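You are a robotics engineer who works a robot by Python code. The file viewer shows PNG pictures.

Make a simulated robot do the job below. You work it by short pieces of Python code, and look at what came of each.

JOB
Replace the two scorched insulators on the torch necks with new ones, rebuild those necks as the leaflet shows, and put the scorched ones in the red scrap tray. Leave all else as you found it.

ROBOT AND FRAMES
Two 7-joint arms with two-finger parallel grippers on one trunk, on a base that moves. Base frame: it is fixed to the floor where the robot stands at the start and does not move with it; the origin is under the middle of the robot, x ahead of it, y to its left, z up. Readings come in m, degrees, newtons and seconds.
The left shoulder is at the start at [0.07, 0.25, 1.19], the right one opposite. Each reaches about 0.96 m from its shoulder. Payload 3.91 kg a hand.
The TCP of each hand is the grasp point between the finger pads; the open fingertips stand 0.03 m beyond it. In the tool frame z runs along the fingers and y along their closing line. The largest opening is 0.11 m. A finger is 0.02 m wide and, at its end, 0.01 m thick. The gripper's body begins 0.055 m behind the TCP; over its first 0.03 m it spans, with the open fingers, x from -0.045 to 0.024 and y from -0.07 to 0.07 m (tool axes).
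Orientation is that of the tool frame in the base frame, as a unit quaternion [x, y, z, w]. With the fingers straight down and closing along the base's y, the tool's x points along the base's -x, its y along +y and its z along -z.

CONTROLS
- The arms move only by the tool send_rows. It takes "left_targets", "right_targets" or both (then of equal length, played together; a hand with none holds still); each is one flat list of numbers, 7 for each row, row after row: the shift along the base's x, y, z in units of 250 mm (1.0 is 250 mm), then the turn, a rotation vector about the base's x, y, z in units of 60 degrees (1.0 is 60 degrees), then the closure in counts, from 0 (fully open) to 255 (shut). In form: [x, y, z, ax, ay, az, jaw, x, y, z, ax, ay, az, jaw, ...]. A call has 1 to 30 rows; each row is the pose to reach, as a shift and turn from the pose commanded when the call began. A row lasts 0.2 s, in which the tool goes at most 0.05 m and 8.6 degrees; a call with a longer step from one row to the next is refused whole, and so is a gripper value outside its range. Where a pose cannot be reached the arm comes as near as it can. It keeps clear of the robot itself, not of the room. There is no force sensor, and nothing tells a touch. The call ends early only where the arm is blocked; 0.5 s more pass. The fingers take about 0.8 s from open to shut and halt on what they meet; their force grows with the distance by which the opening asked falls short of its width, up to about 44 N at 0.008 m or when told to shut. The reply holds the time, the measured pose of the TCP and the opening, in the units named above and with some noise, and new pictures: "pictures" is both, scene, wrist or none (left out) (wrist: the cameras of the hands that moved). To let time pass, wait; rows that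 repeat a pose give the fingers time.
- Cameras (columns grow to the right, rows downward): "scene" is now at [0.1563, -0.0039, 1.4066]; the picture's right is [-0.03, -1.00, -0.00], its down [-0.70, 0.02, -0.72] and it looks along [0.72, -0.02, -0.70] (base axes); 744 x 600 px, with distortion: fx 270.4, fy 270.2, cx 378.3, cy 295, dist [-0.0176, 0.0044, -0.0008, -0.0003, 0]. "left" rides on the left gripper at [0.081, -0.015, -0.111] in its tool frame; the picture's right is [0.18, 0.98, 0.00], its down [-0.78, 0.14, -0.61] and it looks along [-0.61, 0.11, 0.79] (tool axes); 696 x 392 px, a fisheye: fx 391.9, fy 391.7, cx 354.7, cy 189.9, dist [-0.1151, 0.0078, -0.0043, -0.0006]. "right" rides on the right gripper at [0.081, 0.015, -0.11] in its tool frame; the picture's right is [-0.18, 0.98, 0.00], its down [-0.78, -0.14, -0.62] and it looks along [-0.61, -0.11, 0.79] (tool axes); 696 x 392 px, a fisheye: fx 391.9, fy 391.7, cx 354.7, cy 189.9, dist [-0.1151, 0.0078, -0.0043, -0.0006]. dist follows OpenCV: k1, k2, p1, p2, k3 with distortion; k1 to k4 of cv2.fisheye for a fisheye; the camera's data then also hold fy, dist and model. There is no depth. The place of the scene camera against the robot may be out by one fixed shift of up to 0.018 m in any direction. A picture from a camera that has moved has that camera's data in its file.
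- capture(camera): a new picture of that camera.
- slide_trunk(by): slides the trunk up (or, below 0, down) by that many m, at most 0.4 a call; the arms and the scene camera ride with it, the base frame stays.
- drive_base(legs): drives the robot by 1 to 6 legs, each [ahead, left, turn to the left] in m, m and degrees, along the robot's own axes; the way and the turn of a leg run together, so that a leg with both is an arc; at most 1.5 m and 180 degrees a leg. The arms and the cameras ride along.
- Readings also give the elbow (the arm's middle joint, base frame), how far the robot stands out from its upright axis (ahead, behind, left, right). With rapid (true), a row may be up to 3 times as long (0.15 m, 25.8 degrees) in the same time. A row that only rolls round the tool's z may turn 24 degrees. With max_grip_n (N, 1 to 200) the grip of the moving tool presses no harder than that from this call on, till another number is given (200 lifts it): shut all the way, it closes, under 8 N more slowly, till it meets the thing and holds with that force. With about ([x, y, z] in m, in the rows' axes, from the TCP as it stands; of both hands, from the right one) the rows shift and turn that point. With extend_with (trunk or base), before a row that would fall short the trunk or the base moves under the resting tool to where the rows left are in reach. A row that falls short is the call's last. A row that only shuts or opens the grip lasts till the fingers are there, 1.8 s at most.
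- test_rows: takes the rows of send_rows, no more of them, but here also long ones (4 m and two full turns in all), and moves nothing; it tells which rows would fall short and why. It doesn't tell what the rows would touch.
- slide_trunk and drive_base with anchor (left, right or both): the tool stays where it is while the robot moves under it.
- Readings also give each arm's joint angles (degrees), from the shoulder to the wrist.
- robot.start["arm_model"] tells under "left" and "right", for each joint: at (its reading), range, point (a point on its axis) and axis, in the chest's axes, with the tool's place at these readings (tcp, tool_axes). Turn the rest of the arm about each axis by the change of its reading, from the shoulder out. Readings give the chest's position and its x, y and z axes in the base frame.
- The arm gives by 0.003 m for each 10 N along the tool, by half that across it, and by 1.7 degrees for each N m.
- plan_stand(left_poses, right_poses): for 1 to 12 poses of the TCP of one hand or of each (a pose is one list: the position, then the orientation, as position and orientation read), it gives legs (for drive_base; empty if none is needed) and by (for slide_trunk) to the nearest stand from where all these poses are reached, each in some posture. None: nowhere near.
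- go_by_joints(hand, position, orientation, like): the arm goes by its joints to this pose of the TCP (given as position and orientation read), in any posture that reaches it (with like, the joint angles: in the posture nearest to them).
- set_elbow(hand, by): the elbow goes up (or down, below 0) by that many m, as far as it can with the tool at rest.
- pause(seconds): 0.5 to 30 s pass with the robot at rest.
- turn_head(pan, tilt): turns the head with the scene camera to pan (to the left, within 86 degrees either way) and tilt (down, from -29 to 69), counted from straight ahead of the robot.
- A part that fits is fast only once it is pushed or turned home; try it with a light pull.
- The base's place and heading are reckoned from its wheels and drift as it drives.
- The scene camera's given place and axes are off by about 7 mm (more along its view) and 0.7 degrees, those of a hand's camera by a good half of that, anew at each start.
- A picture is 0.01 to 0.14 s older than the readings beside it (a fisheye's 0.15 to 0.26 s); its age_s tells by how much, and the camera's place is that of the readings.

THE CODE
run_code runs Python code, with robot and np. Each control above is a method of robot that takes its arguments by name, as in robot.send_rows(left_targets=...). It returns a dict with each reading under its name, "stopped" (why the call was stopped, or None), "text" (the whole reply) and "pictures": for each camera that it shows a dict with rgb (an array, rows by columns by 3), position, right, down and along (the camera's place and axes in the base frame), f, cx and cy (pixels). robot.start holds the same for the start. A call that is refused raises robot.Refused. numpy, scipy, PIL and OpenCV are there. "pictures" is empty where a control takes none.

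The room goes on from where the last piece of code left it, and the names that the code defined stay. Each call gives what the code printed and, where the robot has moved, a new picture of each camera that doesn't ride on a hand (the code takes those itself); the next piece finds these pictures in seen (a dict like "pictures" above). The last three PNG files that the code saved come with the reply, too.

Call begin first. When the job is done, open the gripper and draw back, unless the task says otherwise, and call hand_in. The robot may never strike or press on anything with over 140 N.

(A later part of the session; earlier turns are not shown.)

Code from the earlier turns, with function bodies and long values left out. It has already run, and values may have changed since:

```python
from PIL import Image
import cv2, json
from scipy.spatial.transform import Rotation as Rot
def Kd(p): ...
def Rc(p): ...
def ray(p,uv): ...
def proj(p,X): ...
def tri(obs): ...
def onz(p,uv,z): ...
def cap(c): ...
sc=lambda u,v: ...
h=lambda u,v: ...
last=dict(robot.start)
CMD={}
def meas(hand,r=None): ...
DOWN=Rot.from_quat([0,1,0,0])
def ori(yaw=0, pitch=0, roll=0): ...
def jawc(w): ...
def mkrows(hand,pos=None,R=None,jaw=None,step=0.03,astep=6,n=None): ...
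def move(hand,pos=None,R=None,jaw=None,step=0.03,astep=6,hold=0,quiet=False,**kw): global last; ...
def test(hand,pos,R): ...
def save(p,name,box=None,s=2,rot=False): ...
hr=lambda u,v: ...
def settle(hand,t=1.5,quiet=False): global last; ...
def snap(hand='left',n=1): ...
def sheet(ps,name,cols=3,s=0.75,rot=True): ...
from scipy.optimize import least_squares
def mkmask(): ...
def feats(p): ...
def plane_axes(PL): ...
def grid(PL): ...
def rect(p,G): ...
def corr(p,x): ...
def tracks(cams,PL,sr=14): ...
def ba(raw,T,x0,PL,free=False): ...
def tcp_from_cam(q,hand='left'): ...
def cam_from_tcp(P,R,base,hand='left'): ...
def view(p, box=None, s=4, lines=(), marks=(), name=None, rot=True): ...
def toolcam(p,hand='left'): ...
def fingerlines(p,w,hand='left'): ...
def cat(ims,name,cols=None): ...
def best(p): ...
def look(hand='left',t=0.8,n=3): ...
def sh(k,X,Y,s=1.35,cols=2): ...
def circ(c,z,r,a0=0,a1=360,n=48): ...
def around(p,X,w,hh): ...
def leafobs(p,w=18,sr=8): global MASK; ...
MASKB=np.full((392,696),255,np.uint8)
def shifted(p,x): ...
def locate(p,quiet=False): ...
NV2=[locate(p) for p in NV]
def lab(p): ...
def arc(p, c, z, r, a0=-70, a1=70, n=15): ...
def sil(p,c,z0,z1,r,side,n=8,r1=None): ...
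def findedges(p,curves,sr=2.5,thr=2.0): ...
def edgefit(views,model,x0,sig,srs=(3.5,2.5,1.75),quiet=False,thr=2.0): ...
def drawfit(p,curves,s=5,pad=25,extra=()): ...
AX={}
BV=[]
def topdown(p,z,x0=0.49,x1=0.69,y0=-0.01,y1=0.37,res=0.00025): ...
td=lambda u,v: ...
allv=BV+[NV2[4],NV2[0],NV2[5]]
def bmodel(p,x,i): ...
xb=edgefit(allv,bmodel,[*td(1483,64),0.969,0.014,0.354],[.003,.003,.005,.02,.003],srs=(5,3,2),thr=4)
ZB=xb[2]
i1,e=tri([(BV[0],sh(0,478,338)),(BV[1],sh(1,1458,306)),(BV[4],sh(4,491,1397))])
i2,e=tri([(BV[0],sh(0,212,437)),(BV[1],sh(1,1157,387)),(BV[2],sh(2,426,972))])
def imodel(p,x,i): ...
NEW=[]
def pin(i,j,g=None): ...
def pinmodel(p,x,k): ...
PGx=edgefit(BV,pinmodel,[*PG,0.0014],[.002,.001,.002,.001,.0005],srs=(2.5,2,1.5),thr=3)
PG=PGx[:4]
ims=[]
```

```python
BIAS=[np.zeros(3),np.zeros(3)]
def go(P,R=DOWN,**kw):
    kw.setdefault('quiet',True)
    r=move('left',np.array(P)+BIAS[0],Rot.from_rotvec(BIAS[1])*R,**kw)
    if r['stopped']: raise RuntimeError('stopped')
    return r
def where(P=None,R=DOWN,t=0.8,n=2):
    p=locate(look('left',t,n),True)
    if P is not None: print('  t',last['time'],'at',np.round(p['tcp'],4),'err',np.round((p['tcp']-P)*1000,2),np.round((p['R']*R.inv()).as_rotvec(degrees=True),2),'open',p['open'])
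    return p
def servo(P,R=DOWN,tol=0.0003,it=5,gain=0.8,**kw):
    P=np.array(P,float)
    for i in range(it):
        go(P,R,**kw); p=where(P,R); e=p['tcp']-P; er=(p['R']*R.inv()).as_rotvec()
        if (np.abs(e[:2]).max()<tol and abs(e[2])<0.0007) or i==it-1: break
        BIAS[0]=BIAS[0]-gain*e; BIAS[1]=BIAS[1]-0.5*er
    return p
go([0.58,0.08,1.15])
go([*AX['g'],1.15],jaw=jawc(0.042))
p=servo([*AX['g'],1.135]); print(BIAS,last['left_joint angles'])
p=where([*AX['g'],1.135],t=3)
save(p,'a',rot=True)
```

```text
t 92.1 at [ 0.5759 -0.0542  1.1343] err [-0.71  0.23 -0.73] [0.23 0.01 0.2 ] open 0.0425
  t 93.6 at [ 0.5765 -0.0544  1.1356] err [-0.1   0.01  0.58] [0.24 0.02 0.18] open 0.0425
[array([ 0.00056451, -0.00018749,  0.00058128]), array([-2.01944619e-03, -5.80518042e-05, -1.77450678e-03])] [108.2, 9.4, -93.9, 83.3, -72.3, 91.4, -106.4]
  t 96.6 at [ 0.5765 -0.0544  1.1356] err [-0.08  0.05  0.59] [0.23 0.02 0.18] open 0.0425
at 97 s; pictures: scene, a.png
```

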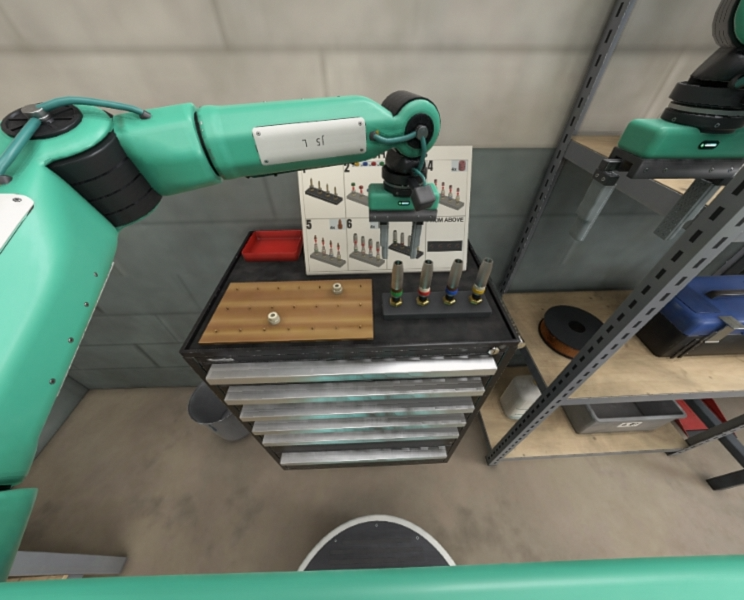

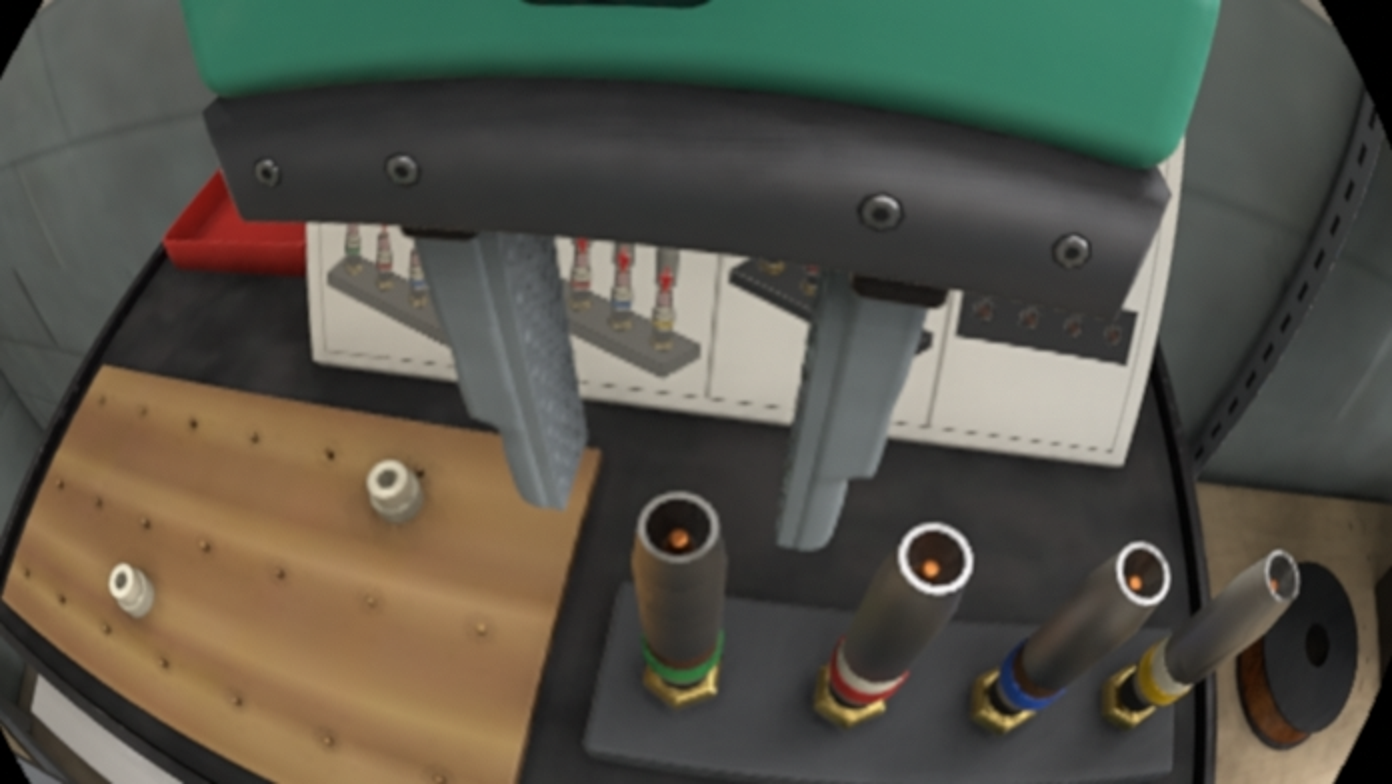

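```python
BODY=np.full((784,1392),255,np.uint8); cv2.fillPoly(BODY,[np.array([(165,0),(1235,0),(1200,180),(1180,240),(1135,335),(700,262),(225,232),(190,110)],np.int32)],0)
BODY=cv2.resize(BODY,(696,392),interpolation=cv2.INTER_NEAREST)[::-1,::-1]&MASKB
HELD=[None]   # (radius, tool z of its lower end)
import itertools
def freemask(p):
    m=BODY.copy(); q=toolcam(p); w=p['open']/2; boxes=[]
    for s in (1,-1):
        boxes+=[((-.012,.012),(s*(w-.002),s*(w+.012)),(-.06,.032)),((-.012,.012),(s*w,s*(w+.024)),(-.06,.015))]
    if HELD[0]: r,z=HELD[0]; boxes.append(((-r-.002,r+.002),(-r-.002,r+.002),(-.03,z+.002)))
    for b in boxes: cv2.fillConvexPoly(m,cv2.convexHull(proj(q,np.array(list(itertools.product(*b)))).astype(np.int32)),0)
    return m
RINGS=dict((k,AX[k].copy()) for k in 'grby')
def worldcurves(p):
    C=[]
    for k,c in RINGS.items():
        r={'g':0.01274,'r':0.01225,'b':0.0126,'y':0.0125}[k]
        C+=[arc(p,c,1.0119,r,-65,65,9)]+[sil(p,c,1.012,1.019,r,s,3) for s in (1,-1)]
    C+=[X[::3] for X in bmodel(p,xb,0)]
    return C
def locate(p,quiet=False):
    m=freemask(p); inm=lambda uv:np.array([0<=u<695 and 0<=v<391 and m[int(v+.5),int(u+.5)]>0 for u,v in uv],bool)
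    O=[o for o in leafobs(p) if inm([o[1]])[0]]
    X=np.array([o[0] for o in O]).reshape(-1,3);U=np.array([o[1] for o in O]).reshape(-1,2); sg=np.array([.0005]*3+[np.radians(.06)]*3)
    x=np.zeros(6); C=worldcurves(p); XE=np.vstack(C)
    for sr in (3.5,2):
        q=shifted(p,x); E=findedges(q,C,sr,3.0); e,nr,w=[np.concatenate([a[i] for a in E]) for i in range(3)]; w=w*inm(proj(q,XE))
        def res(x):
            q=shifted(p,x); r=((proj(q,XE)-e)*nr).sum(1)*w/0.4
            if len(X): r=np.r_[r,((proj(q,X)-U)/0.25).ravel()]
            return np.r_[np.sign(r)*np.sqrt(np.log1p(r*r)),x/sg*0.7]
        x=least_squares(res,x,x_scale=sg).x
    q=shifted(p,x); re=np.abs(((proj(q,XE)-e)*nr).sum(1))[w>0]
    q['q']=(len(O),int((w>0).sum()),round(float(np.median(re)),2) if len(re) else None)
    if not quiet: print('  locate',q['q'],'shift',np.round(x[:3]*1000,2),np.round(np.degrees(x[3:]),2))
    return q
def where(P=None,R=DOWN,t=0.8,n=2):
    p=locate(look('left',t,n),True)
    if P is not None: print('  t',last['time'],'at',np.round(p['tcp'],4),'err',np.round((p['tcp']-P)*1000,2),np.round((p['R']*R.inv()).as_rotvec(degrees=True),2),'open',p['open'],p['q'])
    return p
p=where([*AX['g'],1.135])
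go([*AX['g'],1.10],step=0.012); p=where([*AX['g'],1.10])
go([*AX['g'],1.078],step=0.012)
p=servo([*AX['g'],1.078]); save(p,'a',rot=True)
```

```text
t 97.4 at [ 0.5768 -0.0542  1.1358] err [0.15 0.28 0.77] [0.19 0.1  0.16] open 0.0425 (17, 84, 0.17)
  t 99.1 at [ 0.5775 -0.0535  1.1   ] err [ 0.94  0.97 -0.04] [-0.26  0.21 -0.34] open 0.0425 (4, 79, 0.15)
  t 101.1 at [ 0.5776 -0.055   1.0775] err [ 0.98 -0.57 -0.49] [-0.26  0.18 -0.32] open 0.0425 (2, 78, 0.18)
  t 102.3 at [ 0.5766 -0.0541  1.0775] err [-0.01  0.37 -0.53] [-0.22 -0.27  0.16] open 0.0425 (2, 79, 0.15)
  t 103.5 at [ 0.5767 -0.0542  1.0785] err [0.14 0.26 0.49] [-0.22 -0.29  0.16] open 0.0425 (3, 78, 0.19)
at 104 s; pictures: scene, a.png
```

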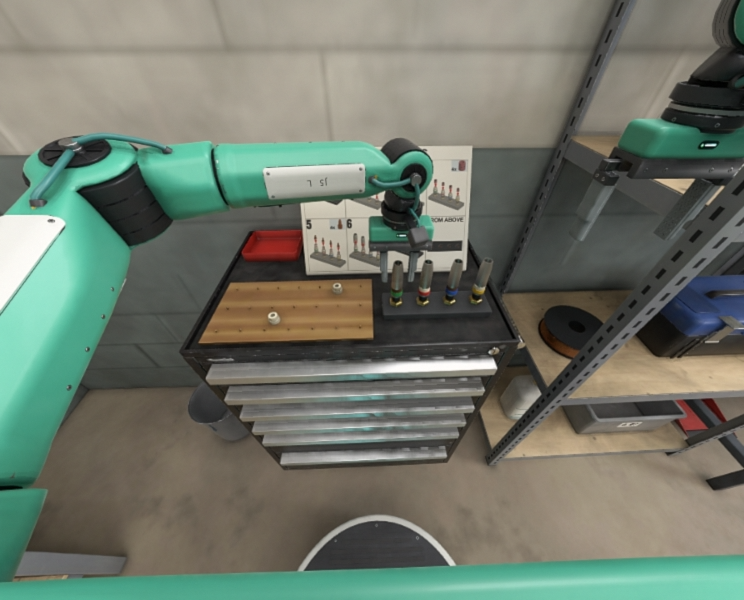

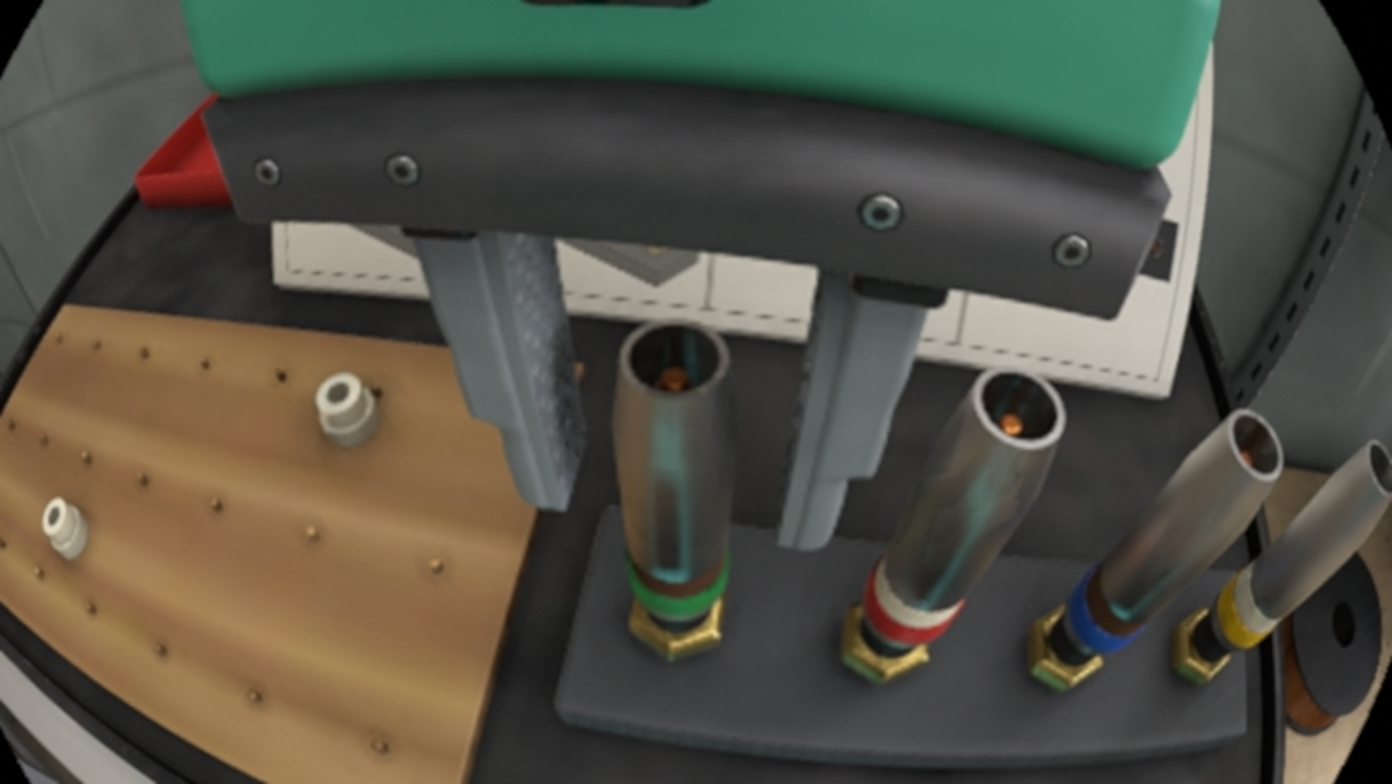

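```python
def crop(p,s=4,box=(290,50,430,250),**k): return view(p,box,s,**k)
P=np.array([*AX['g'],1.078])
p0=p
move('left',jaw=255,max_grip_n=30,quiet=True); HELD[0]=(0.012,0.05)
p1=where(P)
ims=[crop(p0,3),crop(p1,3)]
for dz in (0.003,0.006):
    go(P+[0,0,dz],step=0.002); p=where(P+[0,0,dz]); ims.append(crop(p,3))
cat(ims,'a')
```

```text
t 105.5 at [ 0.5763 -0.054   1.0785] err [-0.31  0.48  0.55] [-0.11 -0.04  0.11] open 0.0227 (3, 74, 0.11)
  t 107.1 at [ 0.5766 -0.054   1.0793] err [-0.05  0.43 -1.73] [-0.05  0.1   0.11] open 0.0227 (3, 75, 0.11)
  t 108.4 at [ 0.5766 -0.0539  1.0815] err [-0.01  0.54 -2.54] [-0.24 -0.03  0.09] open 0.0227 (3, 72, 0.11)
at 108 s; pictures: scene, a.png
```

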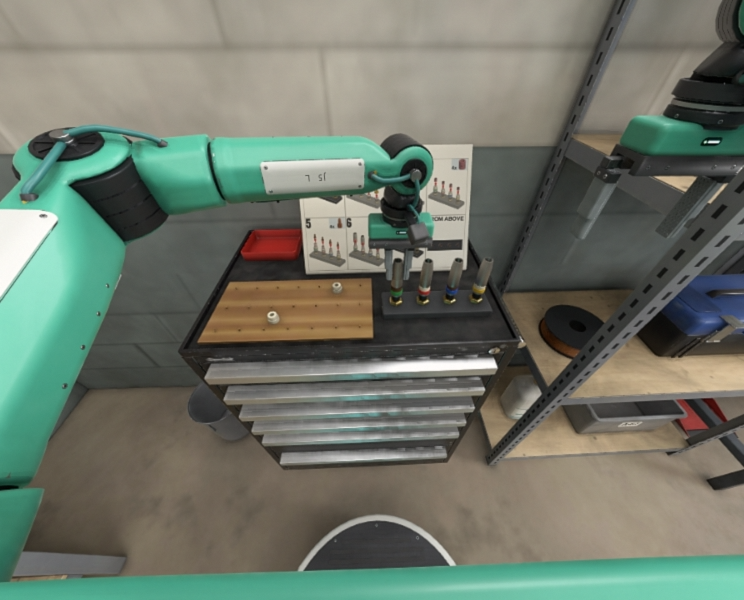

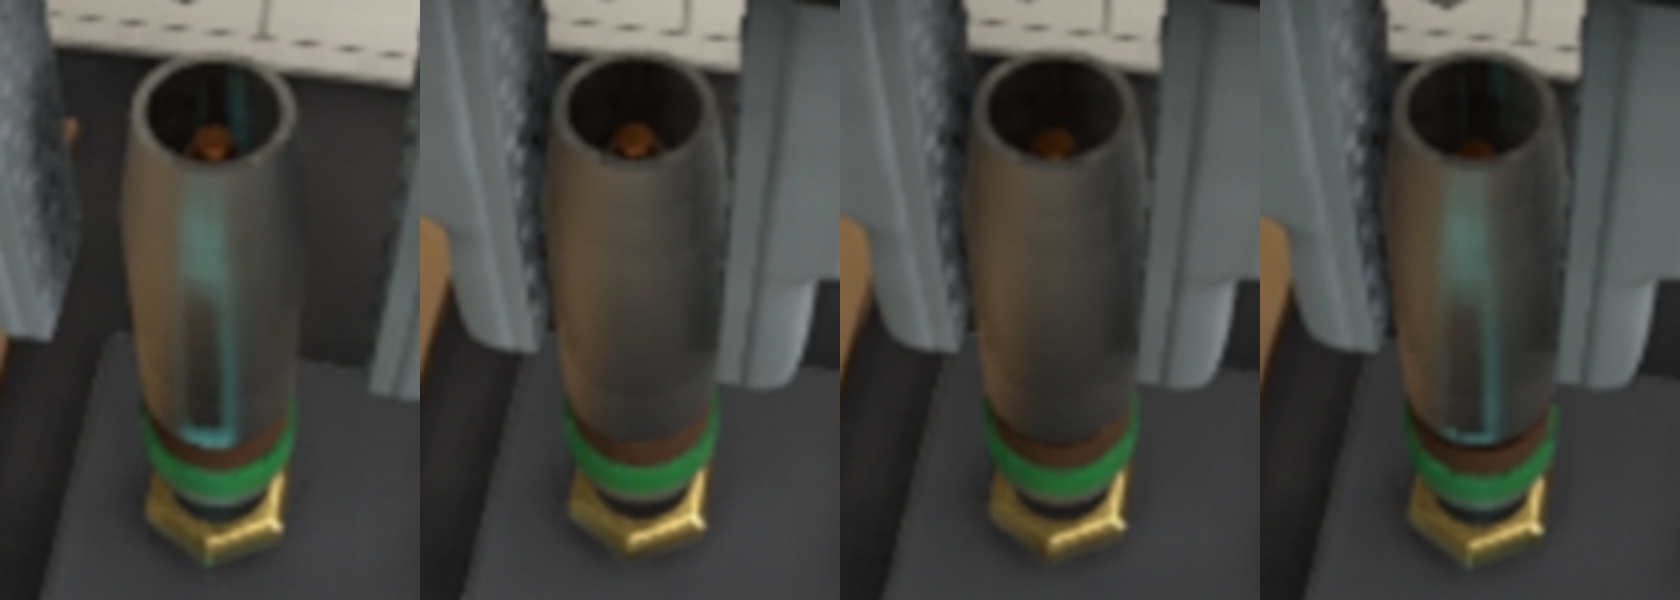

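```python
GR={'g_noz':p1}
ims=[]
for dz in (0.010,0.016,0.03):
    go(P+[0,0,dz],step=0.003); p=where(P+[0,0,dz]); ims.append(crop(p,3))
cat(ims,'a')
```

```text
t 110.2 at [ 0.5765 -0.0537  1.0889] err [-0.07  0.73  0.94] [-0.3   0.09  0.11] open 0.0227 (3, 75, 0.13)
  t 111.7 at [ 0.577  -0.0538  1.098 ] err [0.36 0.62 3.99] [-0.32  0.02  0.19] open 0.0227 (3, 77, 0.17)
  t 113.9 at [ 0.5773 -0.0539  1.1108] err [0.69 0.6  2.85] [-0.01 -0.02  0.13] open 0.0227 (5, 85, 0.18)
at 114 s; pictures: scene, a.png
```

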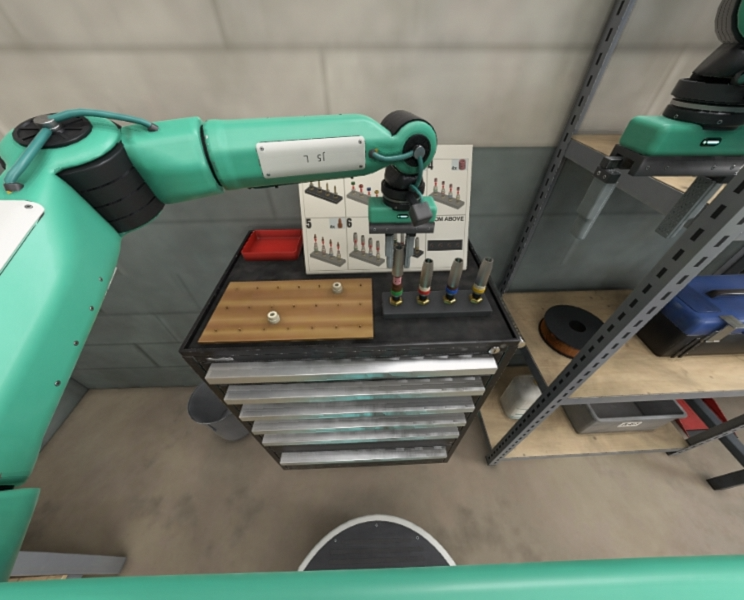

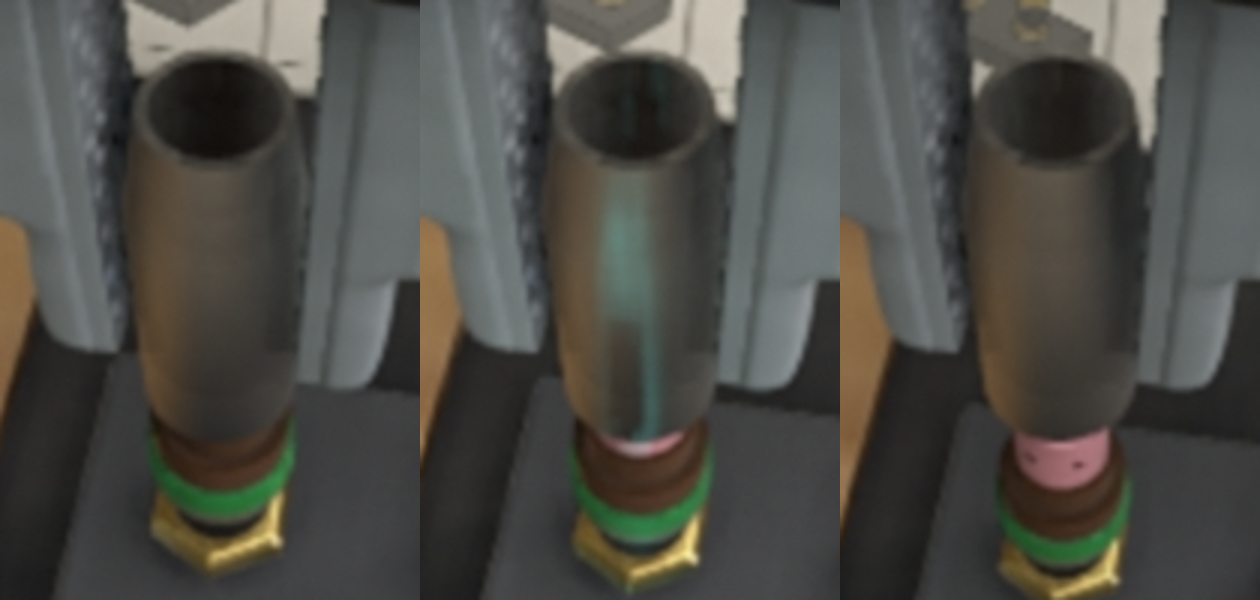

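```python
go([*AX['g'],1.135],step=0.006); pa=where([*AX['g'],1.135])
go([*AX['g'],1.165],step=0.01); pb=where([*AX['g'],1.165])
PARK={'g_noz':pin(0,3),'b_noz':pin(0,5),'g_tip':pin(1,1),'g_dif':pin(1,2),'b_tip':pin(1,3),'b_dif':pin(1,4),'g_old':pin(1,5),'b_old':pin(1,6)}
c=PARK['g_noz']
go([*c,1.165]); go([*c,1.05],step=0.02)
p=servo([*c,1.032],step=0.01,tol=0.0005)
cat([crop(pa,3,(290,10,430,250)),crop(pb,3,(290,10,430,250)),crop(p,3,(290,10,430,250))],'a'); save(p,'b',rot=True)
```

```text
t 116.0 at [ 0.5766 -0.0532  1.1361] err [-0.04  1.26  1.09] [-0.01  0.02  0.11] open 0.0226 (12, 83, 0.15)
  t 118.0 at [ 0.5774 -0.0537  1.1657] err [0.77 0.79 0.66] [0.   0.03 0.13] open 0.0226 (19, 76, 0.17)
  t 123.5 at [0.6427 0.1765 1.034 ] err [-0.38  0.57  2.  ] [0.03 0.05 0.12] open 0.0226 (22, 28, 0.08)
  t 124.8 at [0.643  0.1756 1.0325] err [-0.16 -0.32  0.5 ] [0.03 0.02 0.12] open 0.0226 (21, 27, 0.11)
at 125 s; pictures: scene, a.png, b.png
```

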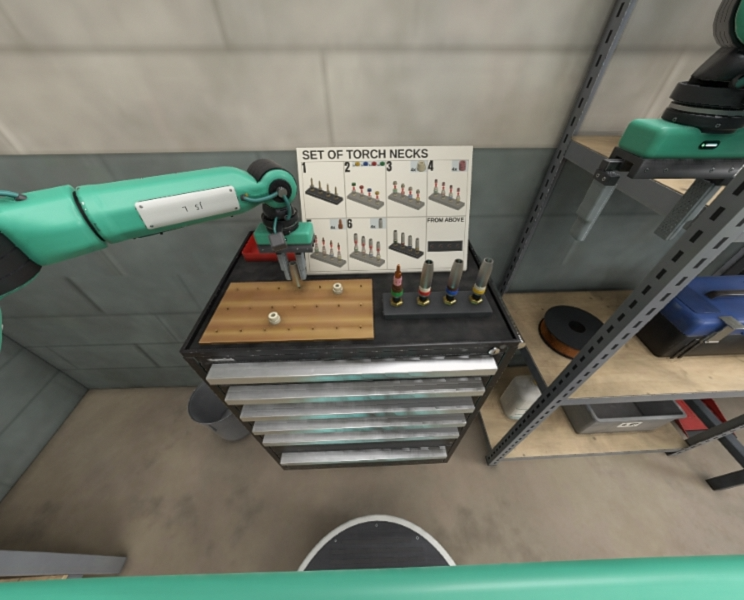

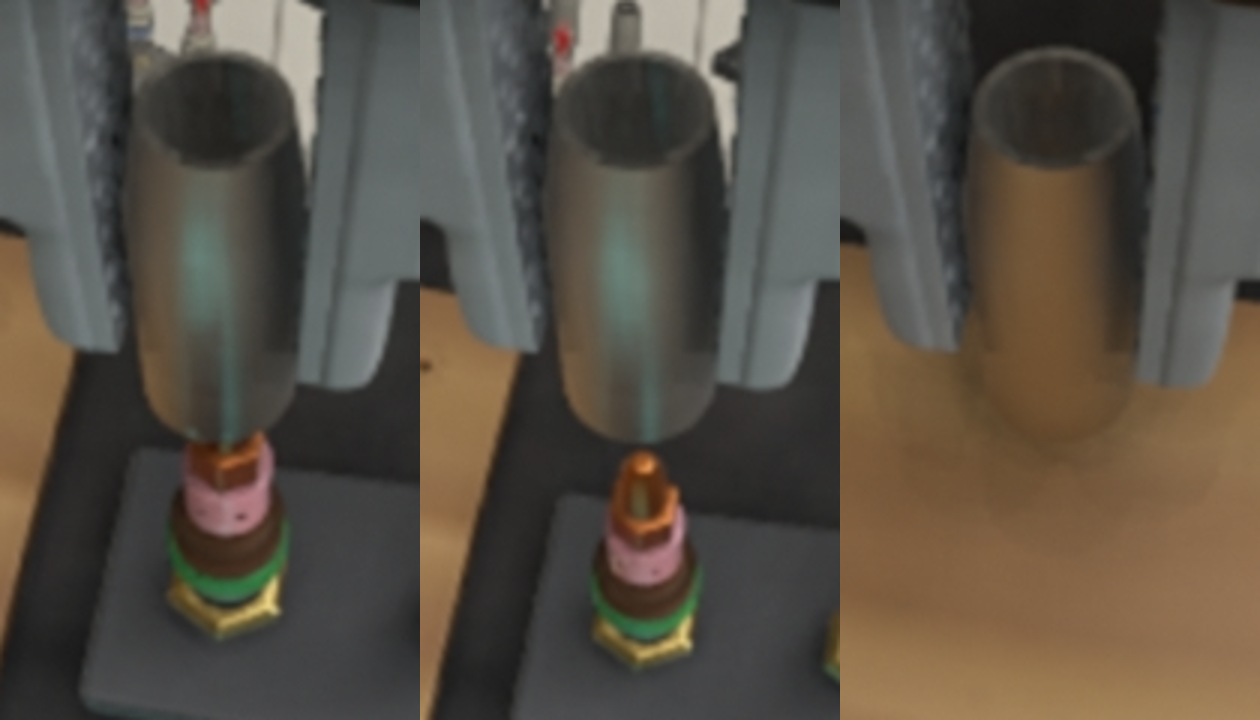

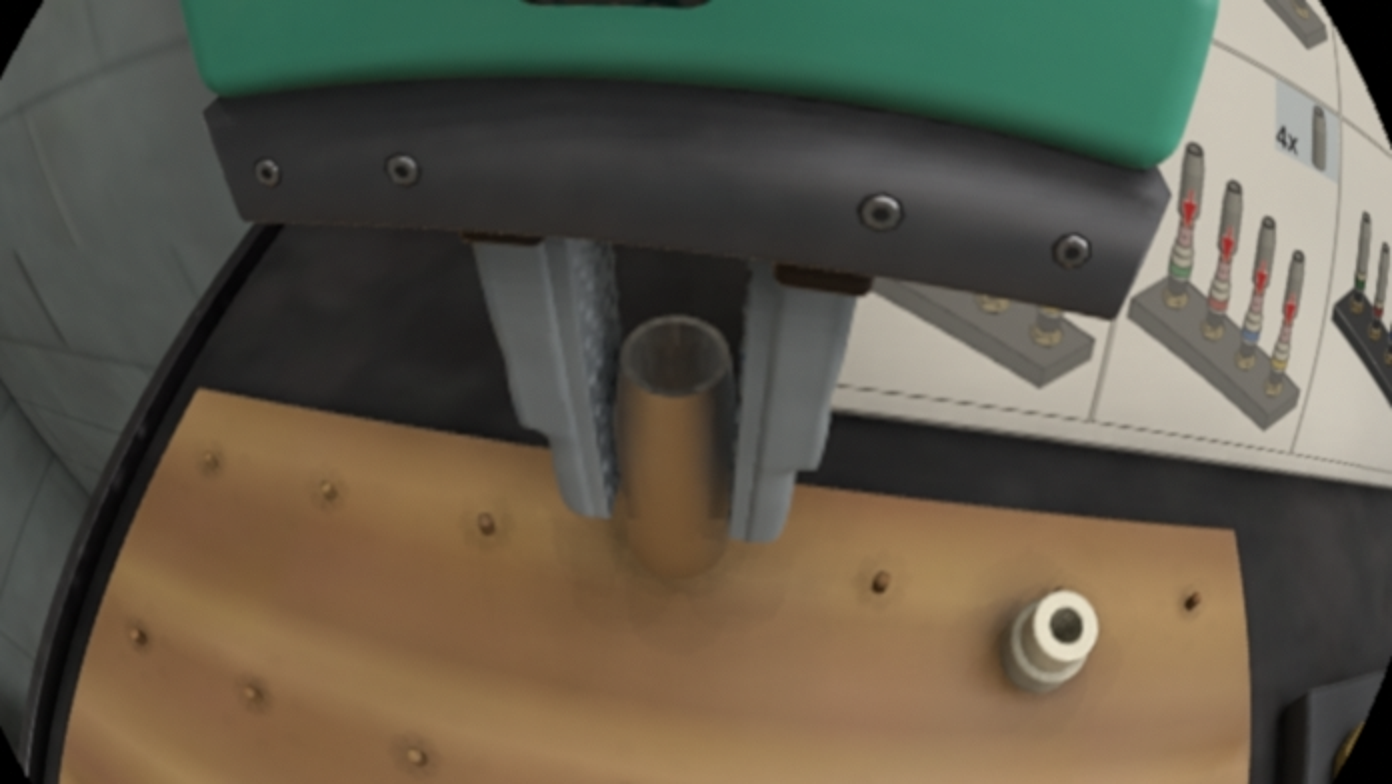

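```python
go([*c,1.021],step=0.004); p=where([*c,1.021])
go([*c,1.0172],step=0.002); p2=where([*c,1.0172])
def release(w,n=5):
    # opens in several rows
    global last
    w0=last['left_opening']; rows=[]
    for ww in np.linspace(w0,w,n+1)[1:]: rows+=[0,0,0,0,0,0,jawc(ww)]
    last=robot.send_rows(left_targets=[float(x) for x in rows]); CMD['left'][2]=jawc(w); HELD[0]=None
    if last['stopped']: print(last['text'])
print(last['left_position'])
cat([crop(p,3),crop(p2,3)],'a')
```

```text
t 126.5 at [0.6434 0.1747 1.0215] err [ 0.25 -1.21  0.46] [ 0.03 -0.    0.12] open 0.0226 (20, 27, 0.1)
  t 128.0 at [0.6428 0.1753 1.0185] err [-0.35 -0.55  1.3 ] [-0.03 -0.03  0.11] open 0.0226 (20, 27, 0.1)
[0.643, 0.1755, 1.0176]
at 128 s; pictures: scene, a.png
```

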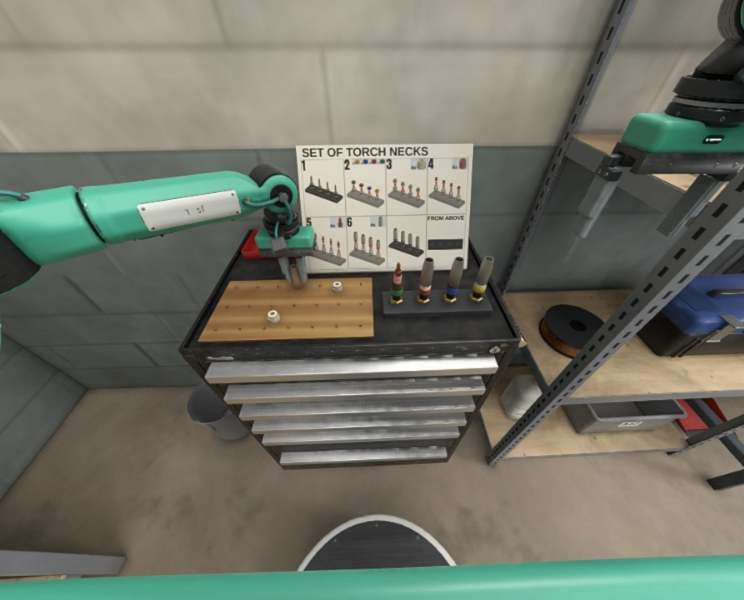

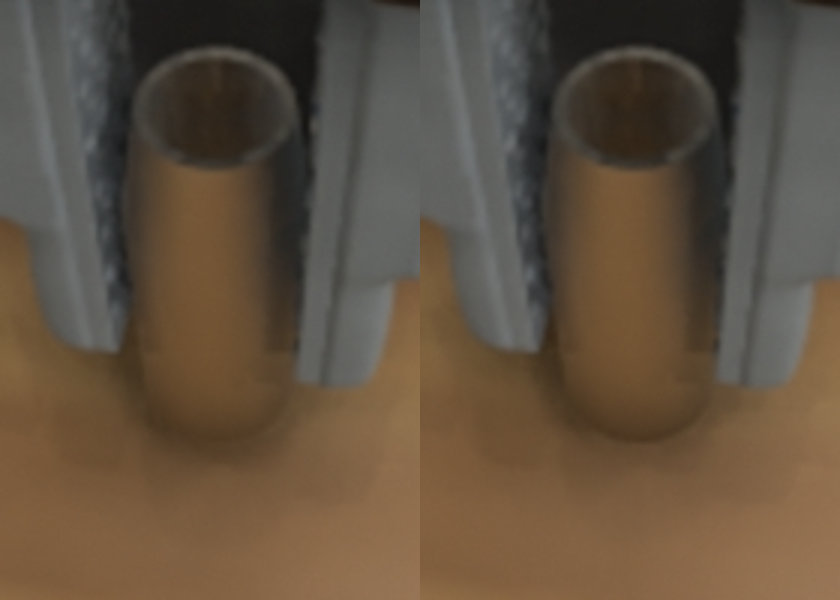

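```python
go([*c,1.0162],step=0.002); p2=where([*c,1.0162])
release(0.04); p3=where([*c,1.0162])
go([*c,1.09],step=0.015); p4=where([*c,1.09])
cat([crop(p2,3),crop(p3,3),crop(p4,3)],'a')
go([0.56,0.10,1.14]); go([0.53,-0.065,1.14],ori(0,25),jaw=jawc(0.08))
go([0.535,-0.065,1.085],ori(0,25)); T1=where()
go([0.535,-0.065,1.15],ori(0,15)); go([*AX['g'],1.13]); T2=where()
cat([view(T1,around(T1,[*AX['g'],1.05],70,150),7),view(T2,around(T2,[*AX['g'],1.05],70,150),7)],'b')
```

```text
t 129.1 at [0.6428 0.1753 1.0185] err [-0.36 -0.56  2.29] [-0.04 -0.06  0.1 ] open 0.0226 (20, 27, 0.09)
  t 131.3 at [0.6427 0.1758 1.0167] err [-0.43 -0.09  0.51] [0.11 0.1  0.1 ] open 0.0402 (21, 26, 0.07)
  t 133.4 at [0.6433 0.1758 1.0903] err [ 0.22 -0.07  0.25] [0.09 0.14 0.07] open 0.0402 (45, 33, 0.12)
at 141 s; pictures: scene, a.png, b.png
```

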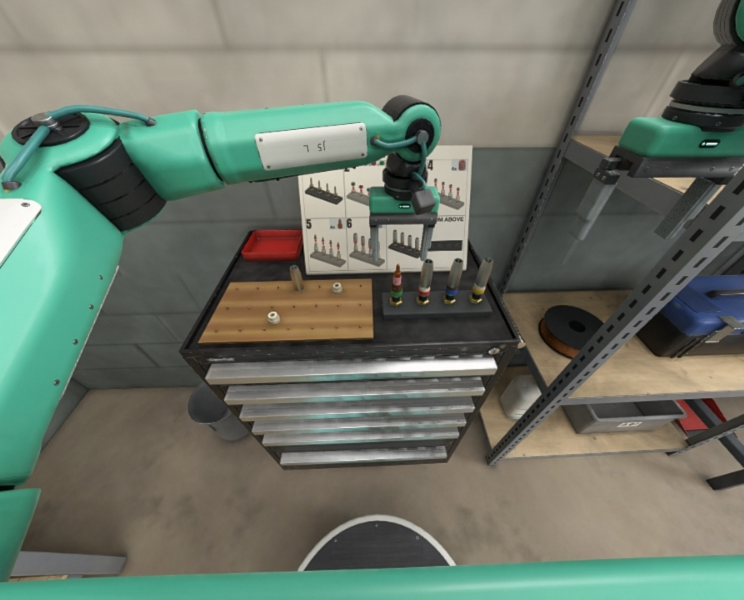

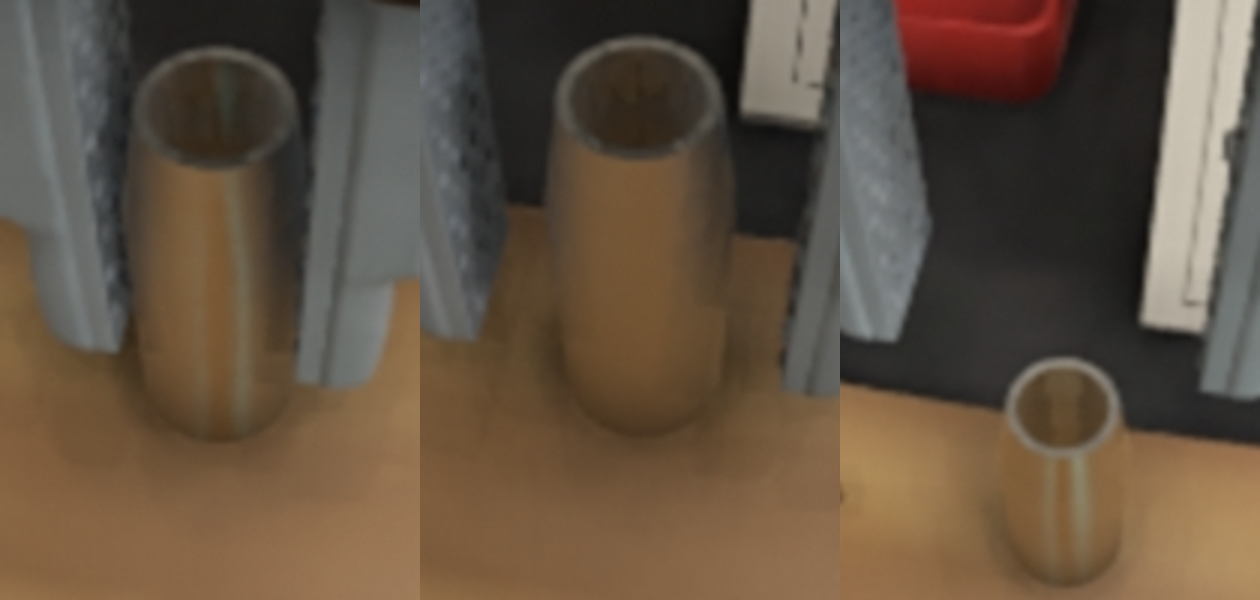

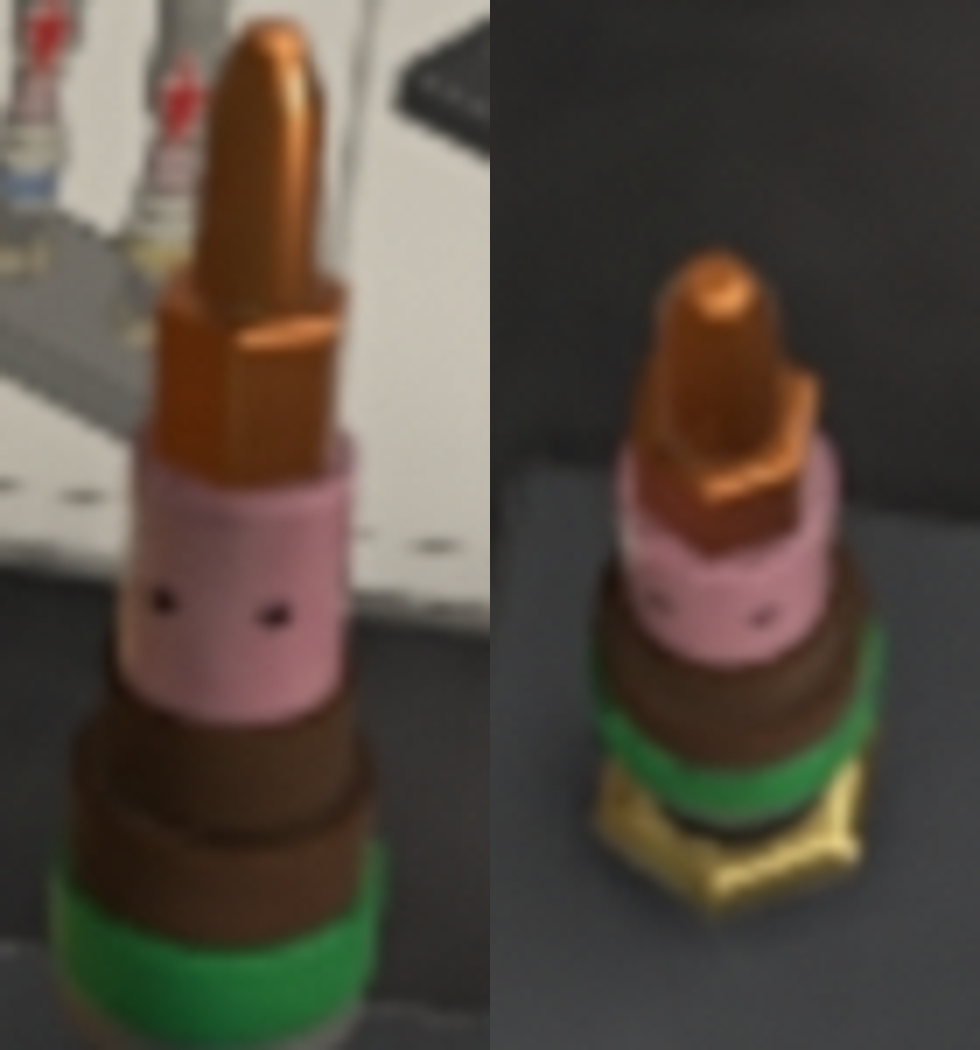

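```python
c=AX['g']
print('tip top',tri([(T1,(lambda b:(b[2]-(273+.5)/7-.5,b[3]-(33+.5)/7-.5))([int(v) for v in around(T1,[*c,1.05],70,150)])),(T2,(lambda b:(b[2]-(720-490+.5)/7-.5,b[3]-(285+.5)/7-.5))([int(v) for v in around(T2,[*c,1.05],70,150)]))]))
def hexl(c,z,R,a): 
    t=np.radians(a+np.arange(7)*60); V=np.c_[c[0]+R*np.cos(t),c[1]+R*np.sin(t),np.full(7,z)]; return V
def stack(p,c):
    return [arc(p,c,1.021,0.0115,-90,90),arc(p,c,1.0297,0.0115,-90,90),arc(p,c,1.0387,0.0092,-90,90),arc(p,c,1.0387,0.008,-90,90),arc(p,c,1.0565,0.008,-90,90),hexl(c,1.0565,0.0066,0),hexl(c,1.068,0.0066,0),circ(c,1.080,0.004),circ(c,1.0865,0.002)]
cat([view(q,around(q,[*c,1.05],70,160),7,[(proj(q,X),'cyan') for X in stack(q,c)]) for q in (T1,T2)],'a')
```

```text
tip top (array([ 0.57669072, -0.05435984,  1.08602863]), [[0.1, 0.0], [-0.1, -0.0]])
at 141 s; pictures: a.png
```

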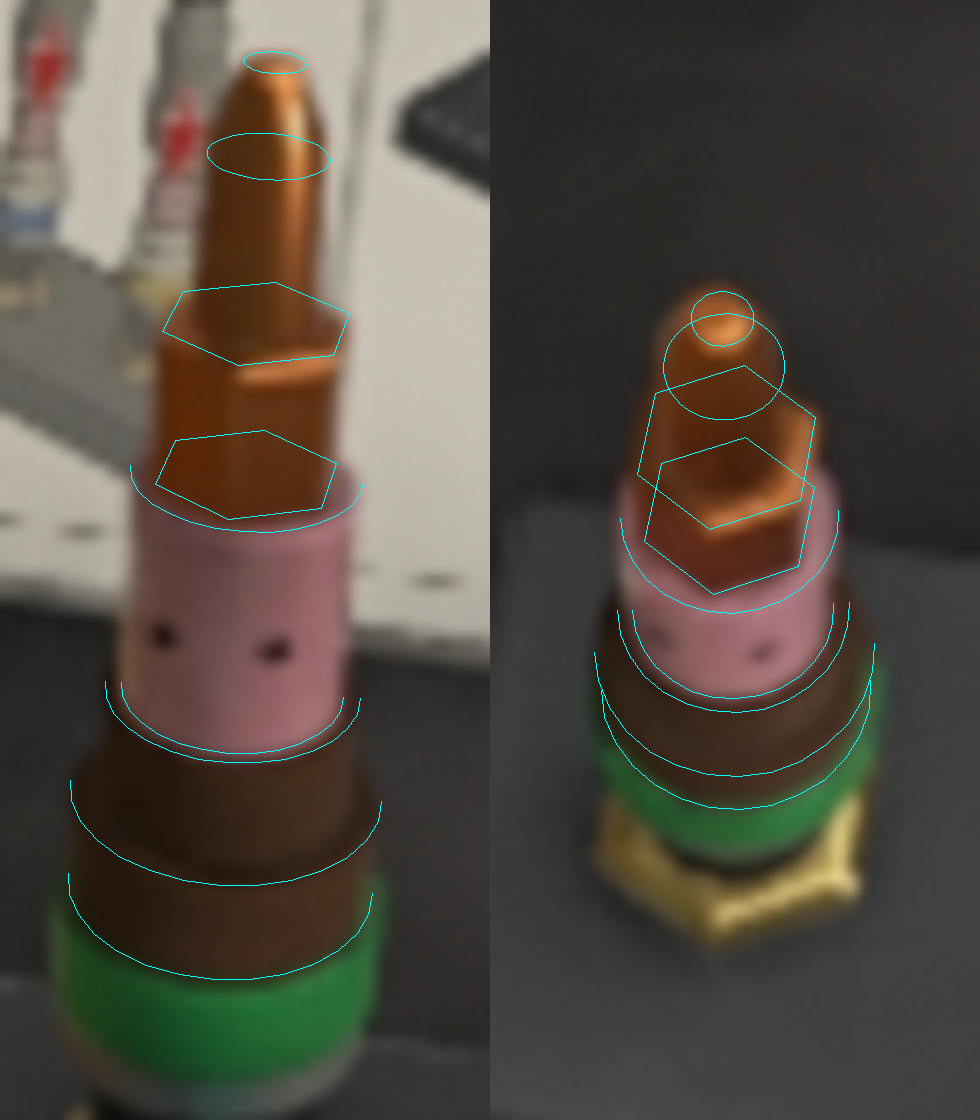

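```python
c=AX['g']; P=np.array([*c,1.0878])
go([*c,1.13],jaw=jawc(0.03)); go([*c,1.10],step=0.01); go(P,step=0.005); p0=servo(P)
move('left',jaw=255,max_grip_n=30,quiet=True); HELD[0]=(0.007,0.032)
p1=where(P); GR['g_tip']=p1
B2=(305,90,405,220)
ims=[crop(p0,4,B2),crop(p1,4,B2)]
for dz in (0.003,0.006):
    go(P+[0,0,dz],step=0.002); p=where(P+[0,0,dz]); ims.append(crop(p,4,B2))
cat(ims,'a')
```

```text
t 145.8 at [ 0.5767 -0.055   1.0874] err [ 0.05 -0.51 -0.41] [ 0.2  -0.15 -0.23] open 0.0295 (4, 79, 0.18)
  t 147.0 at [ 0.5768 -0.054   1.0874] err [ 0.17  0.44 -0.39] [ 0.2  -0.19 -0.23] open 0.0295 (4, 77, 0.18)
  t 148.2 at [ 0.5772 -0.0539  1.0874] err [ 0.6   0.52 -0.39] [-0.23 -0.04  0.27] open 0.0295 (4, 81, 0.19)
  t 149.3 at [ 0.5764 -0.0551  1.0875] err [-0.24 -0.61 -0.26] [-0.2  -0.04  0.29] open 0.0295 (5, 79, 0.22)
  t 150.5 at [ 0.5766 -0.0541  1.0875] err [-0.05  0.33 -0.29] [-0.15 -0.02 -0.21] open 0.0295 (4, 78, 0.19)
  t 152.5 at [ 0.5772 -0.0541  1.0876] err [ 0.55  0.32 -0.19] [-0.    0.09 -0.18] open 0.0128 (2, 82, 0.19)
  t 154.0 at [ 0.5772 -0.0541  1.0877] err [ 0.61  0.31 -3.07] [ 0.11  0.15 -0.15] open 0.0128 (2, 82, 0.17)
  t 155.5 at [ 0.5771 -0.0542  1.089 ] err [ 0.51  0.23 -4.8 ] [ 0.08  0.21 -0.2 ] open 0.0128 (3, 80, 0.17)
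at 156 s; pictures: scene, a.png
```

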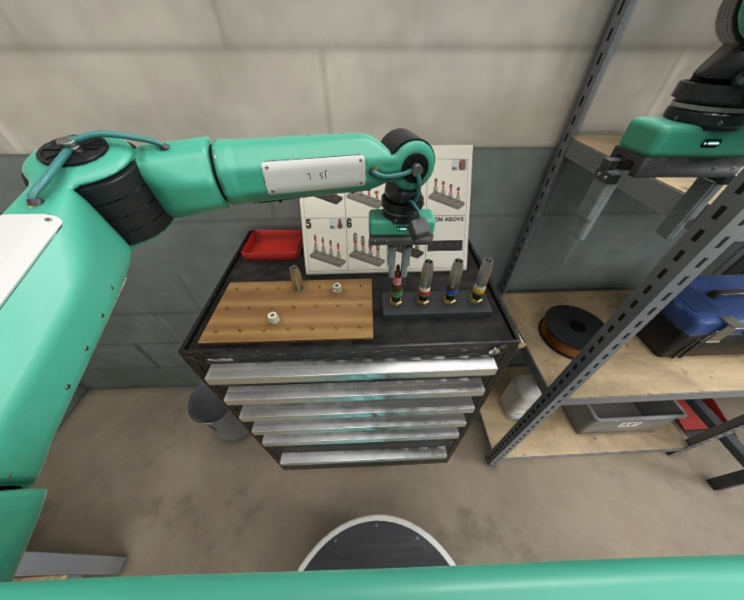

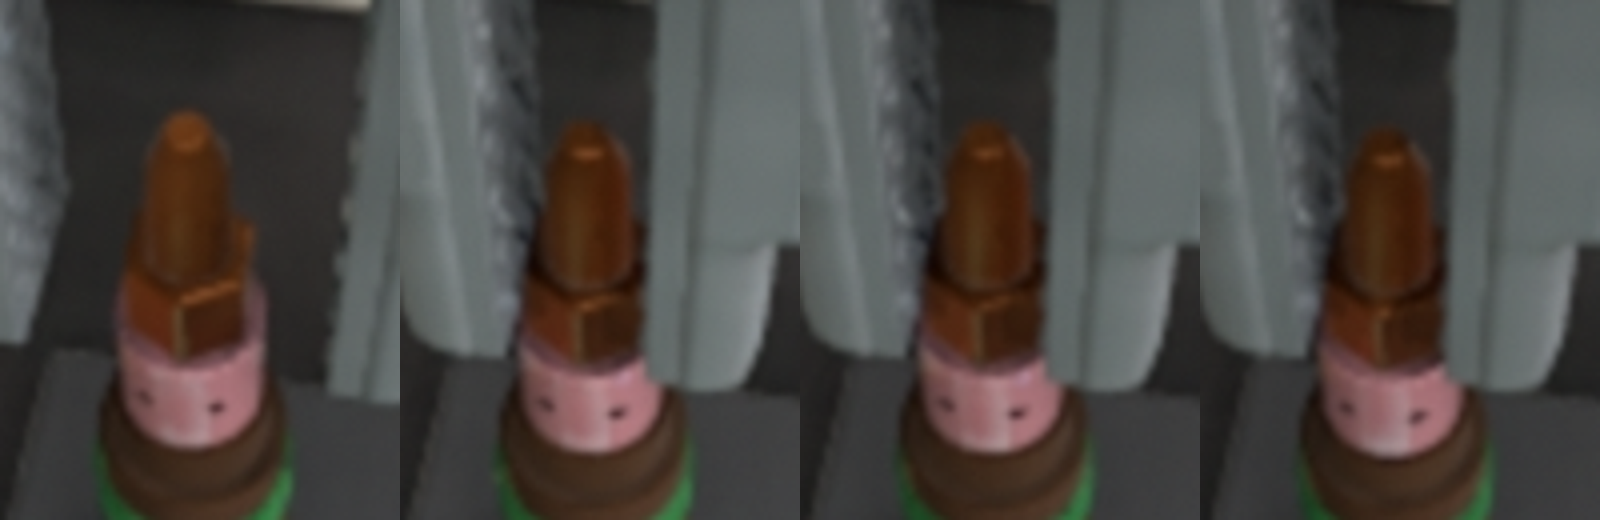

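```python
pp=[p1,p]
p=where(P+[0,0,0.006],t=1.0,n=3); pp.append(p)
def stackov(q,c): return [(proj(q,X),'cyan') for X in [arc(q,c,1.038,0.008,-90,90),arc(q,c,1.056,0.008,-90,90),circ(c,1.086,0.002)]]
cat([crop(q,7,(320,100,390,210),lines=stackov(q,c)) for q in pp],'a')
```

```text
t 156.5 at [ 0.5771 -0.0542  1.0893] err [ 0.47  0.26 -4.55] [ 0.05  0.2  -0.17] open 0.0128 (3, 81, 0.2)
at 157 s; pictures: scene, a.png
```

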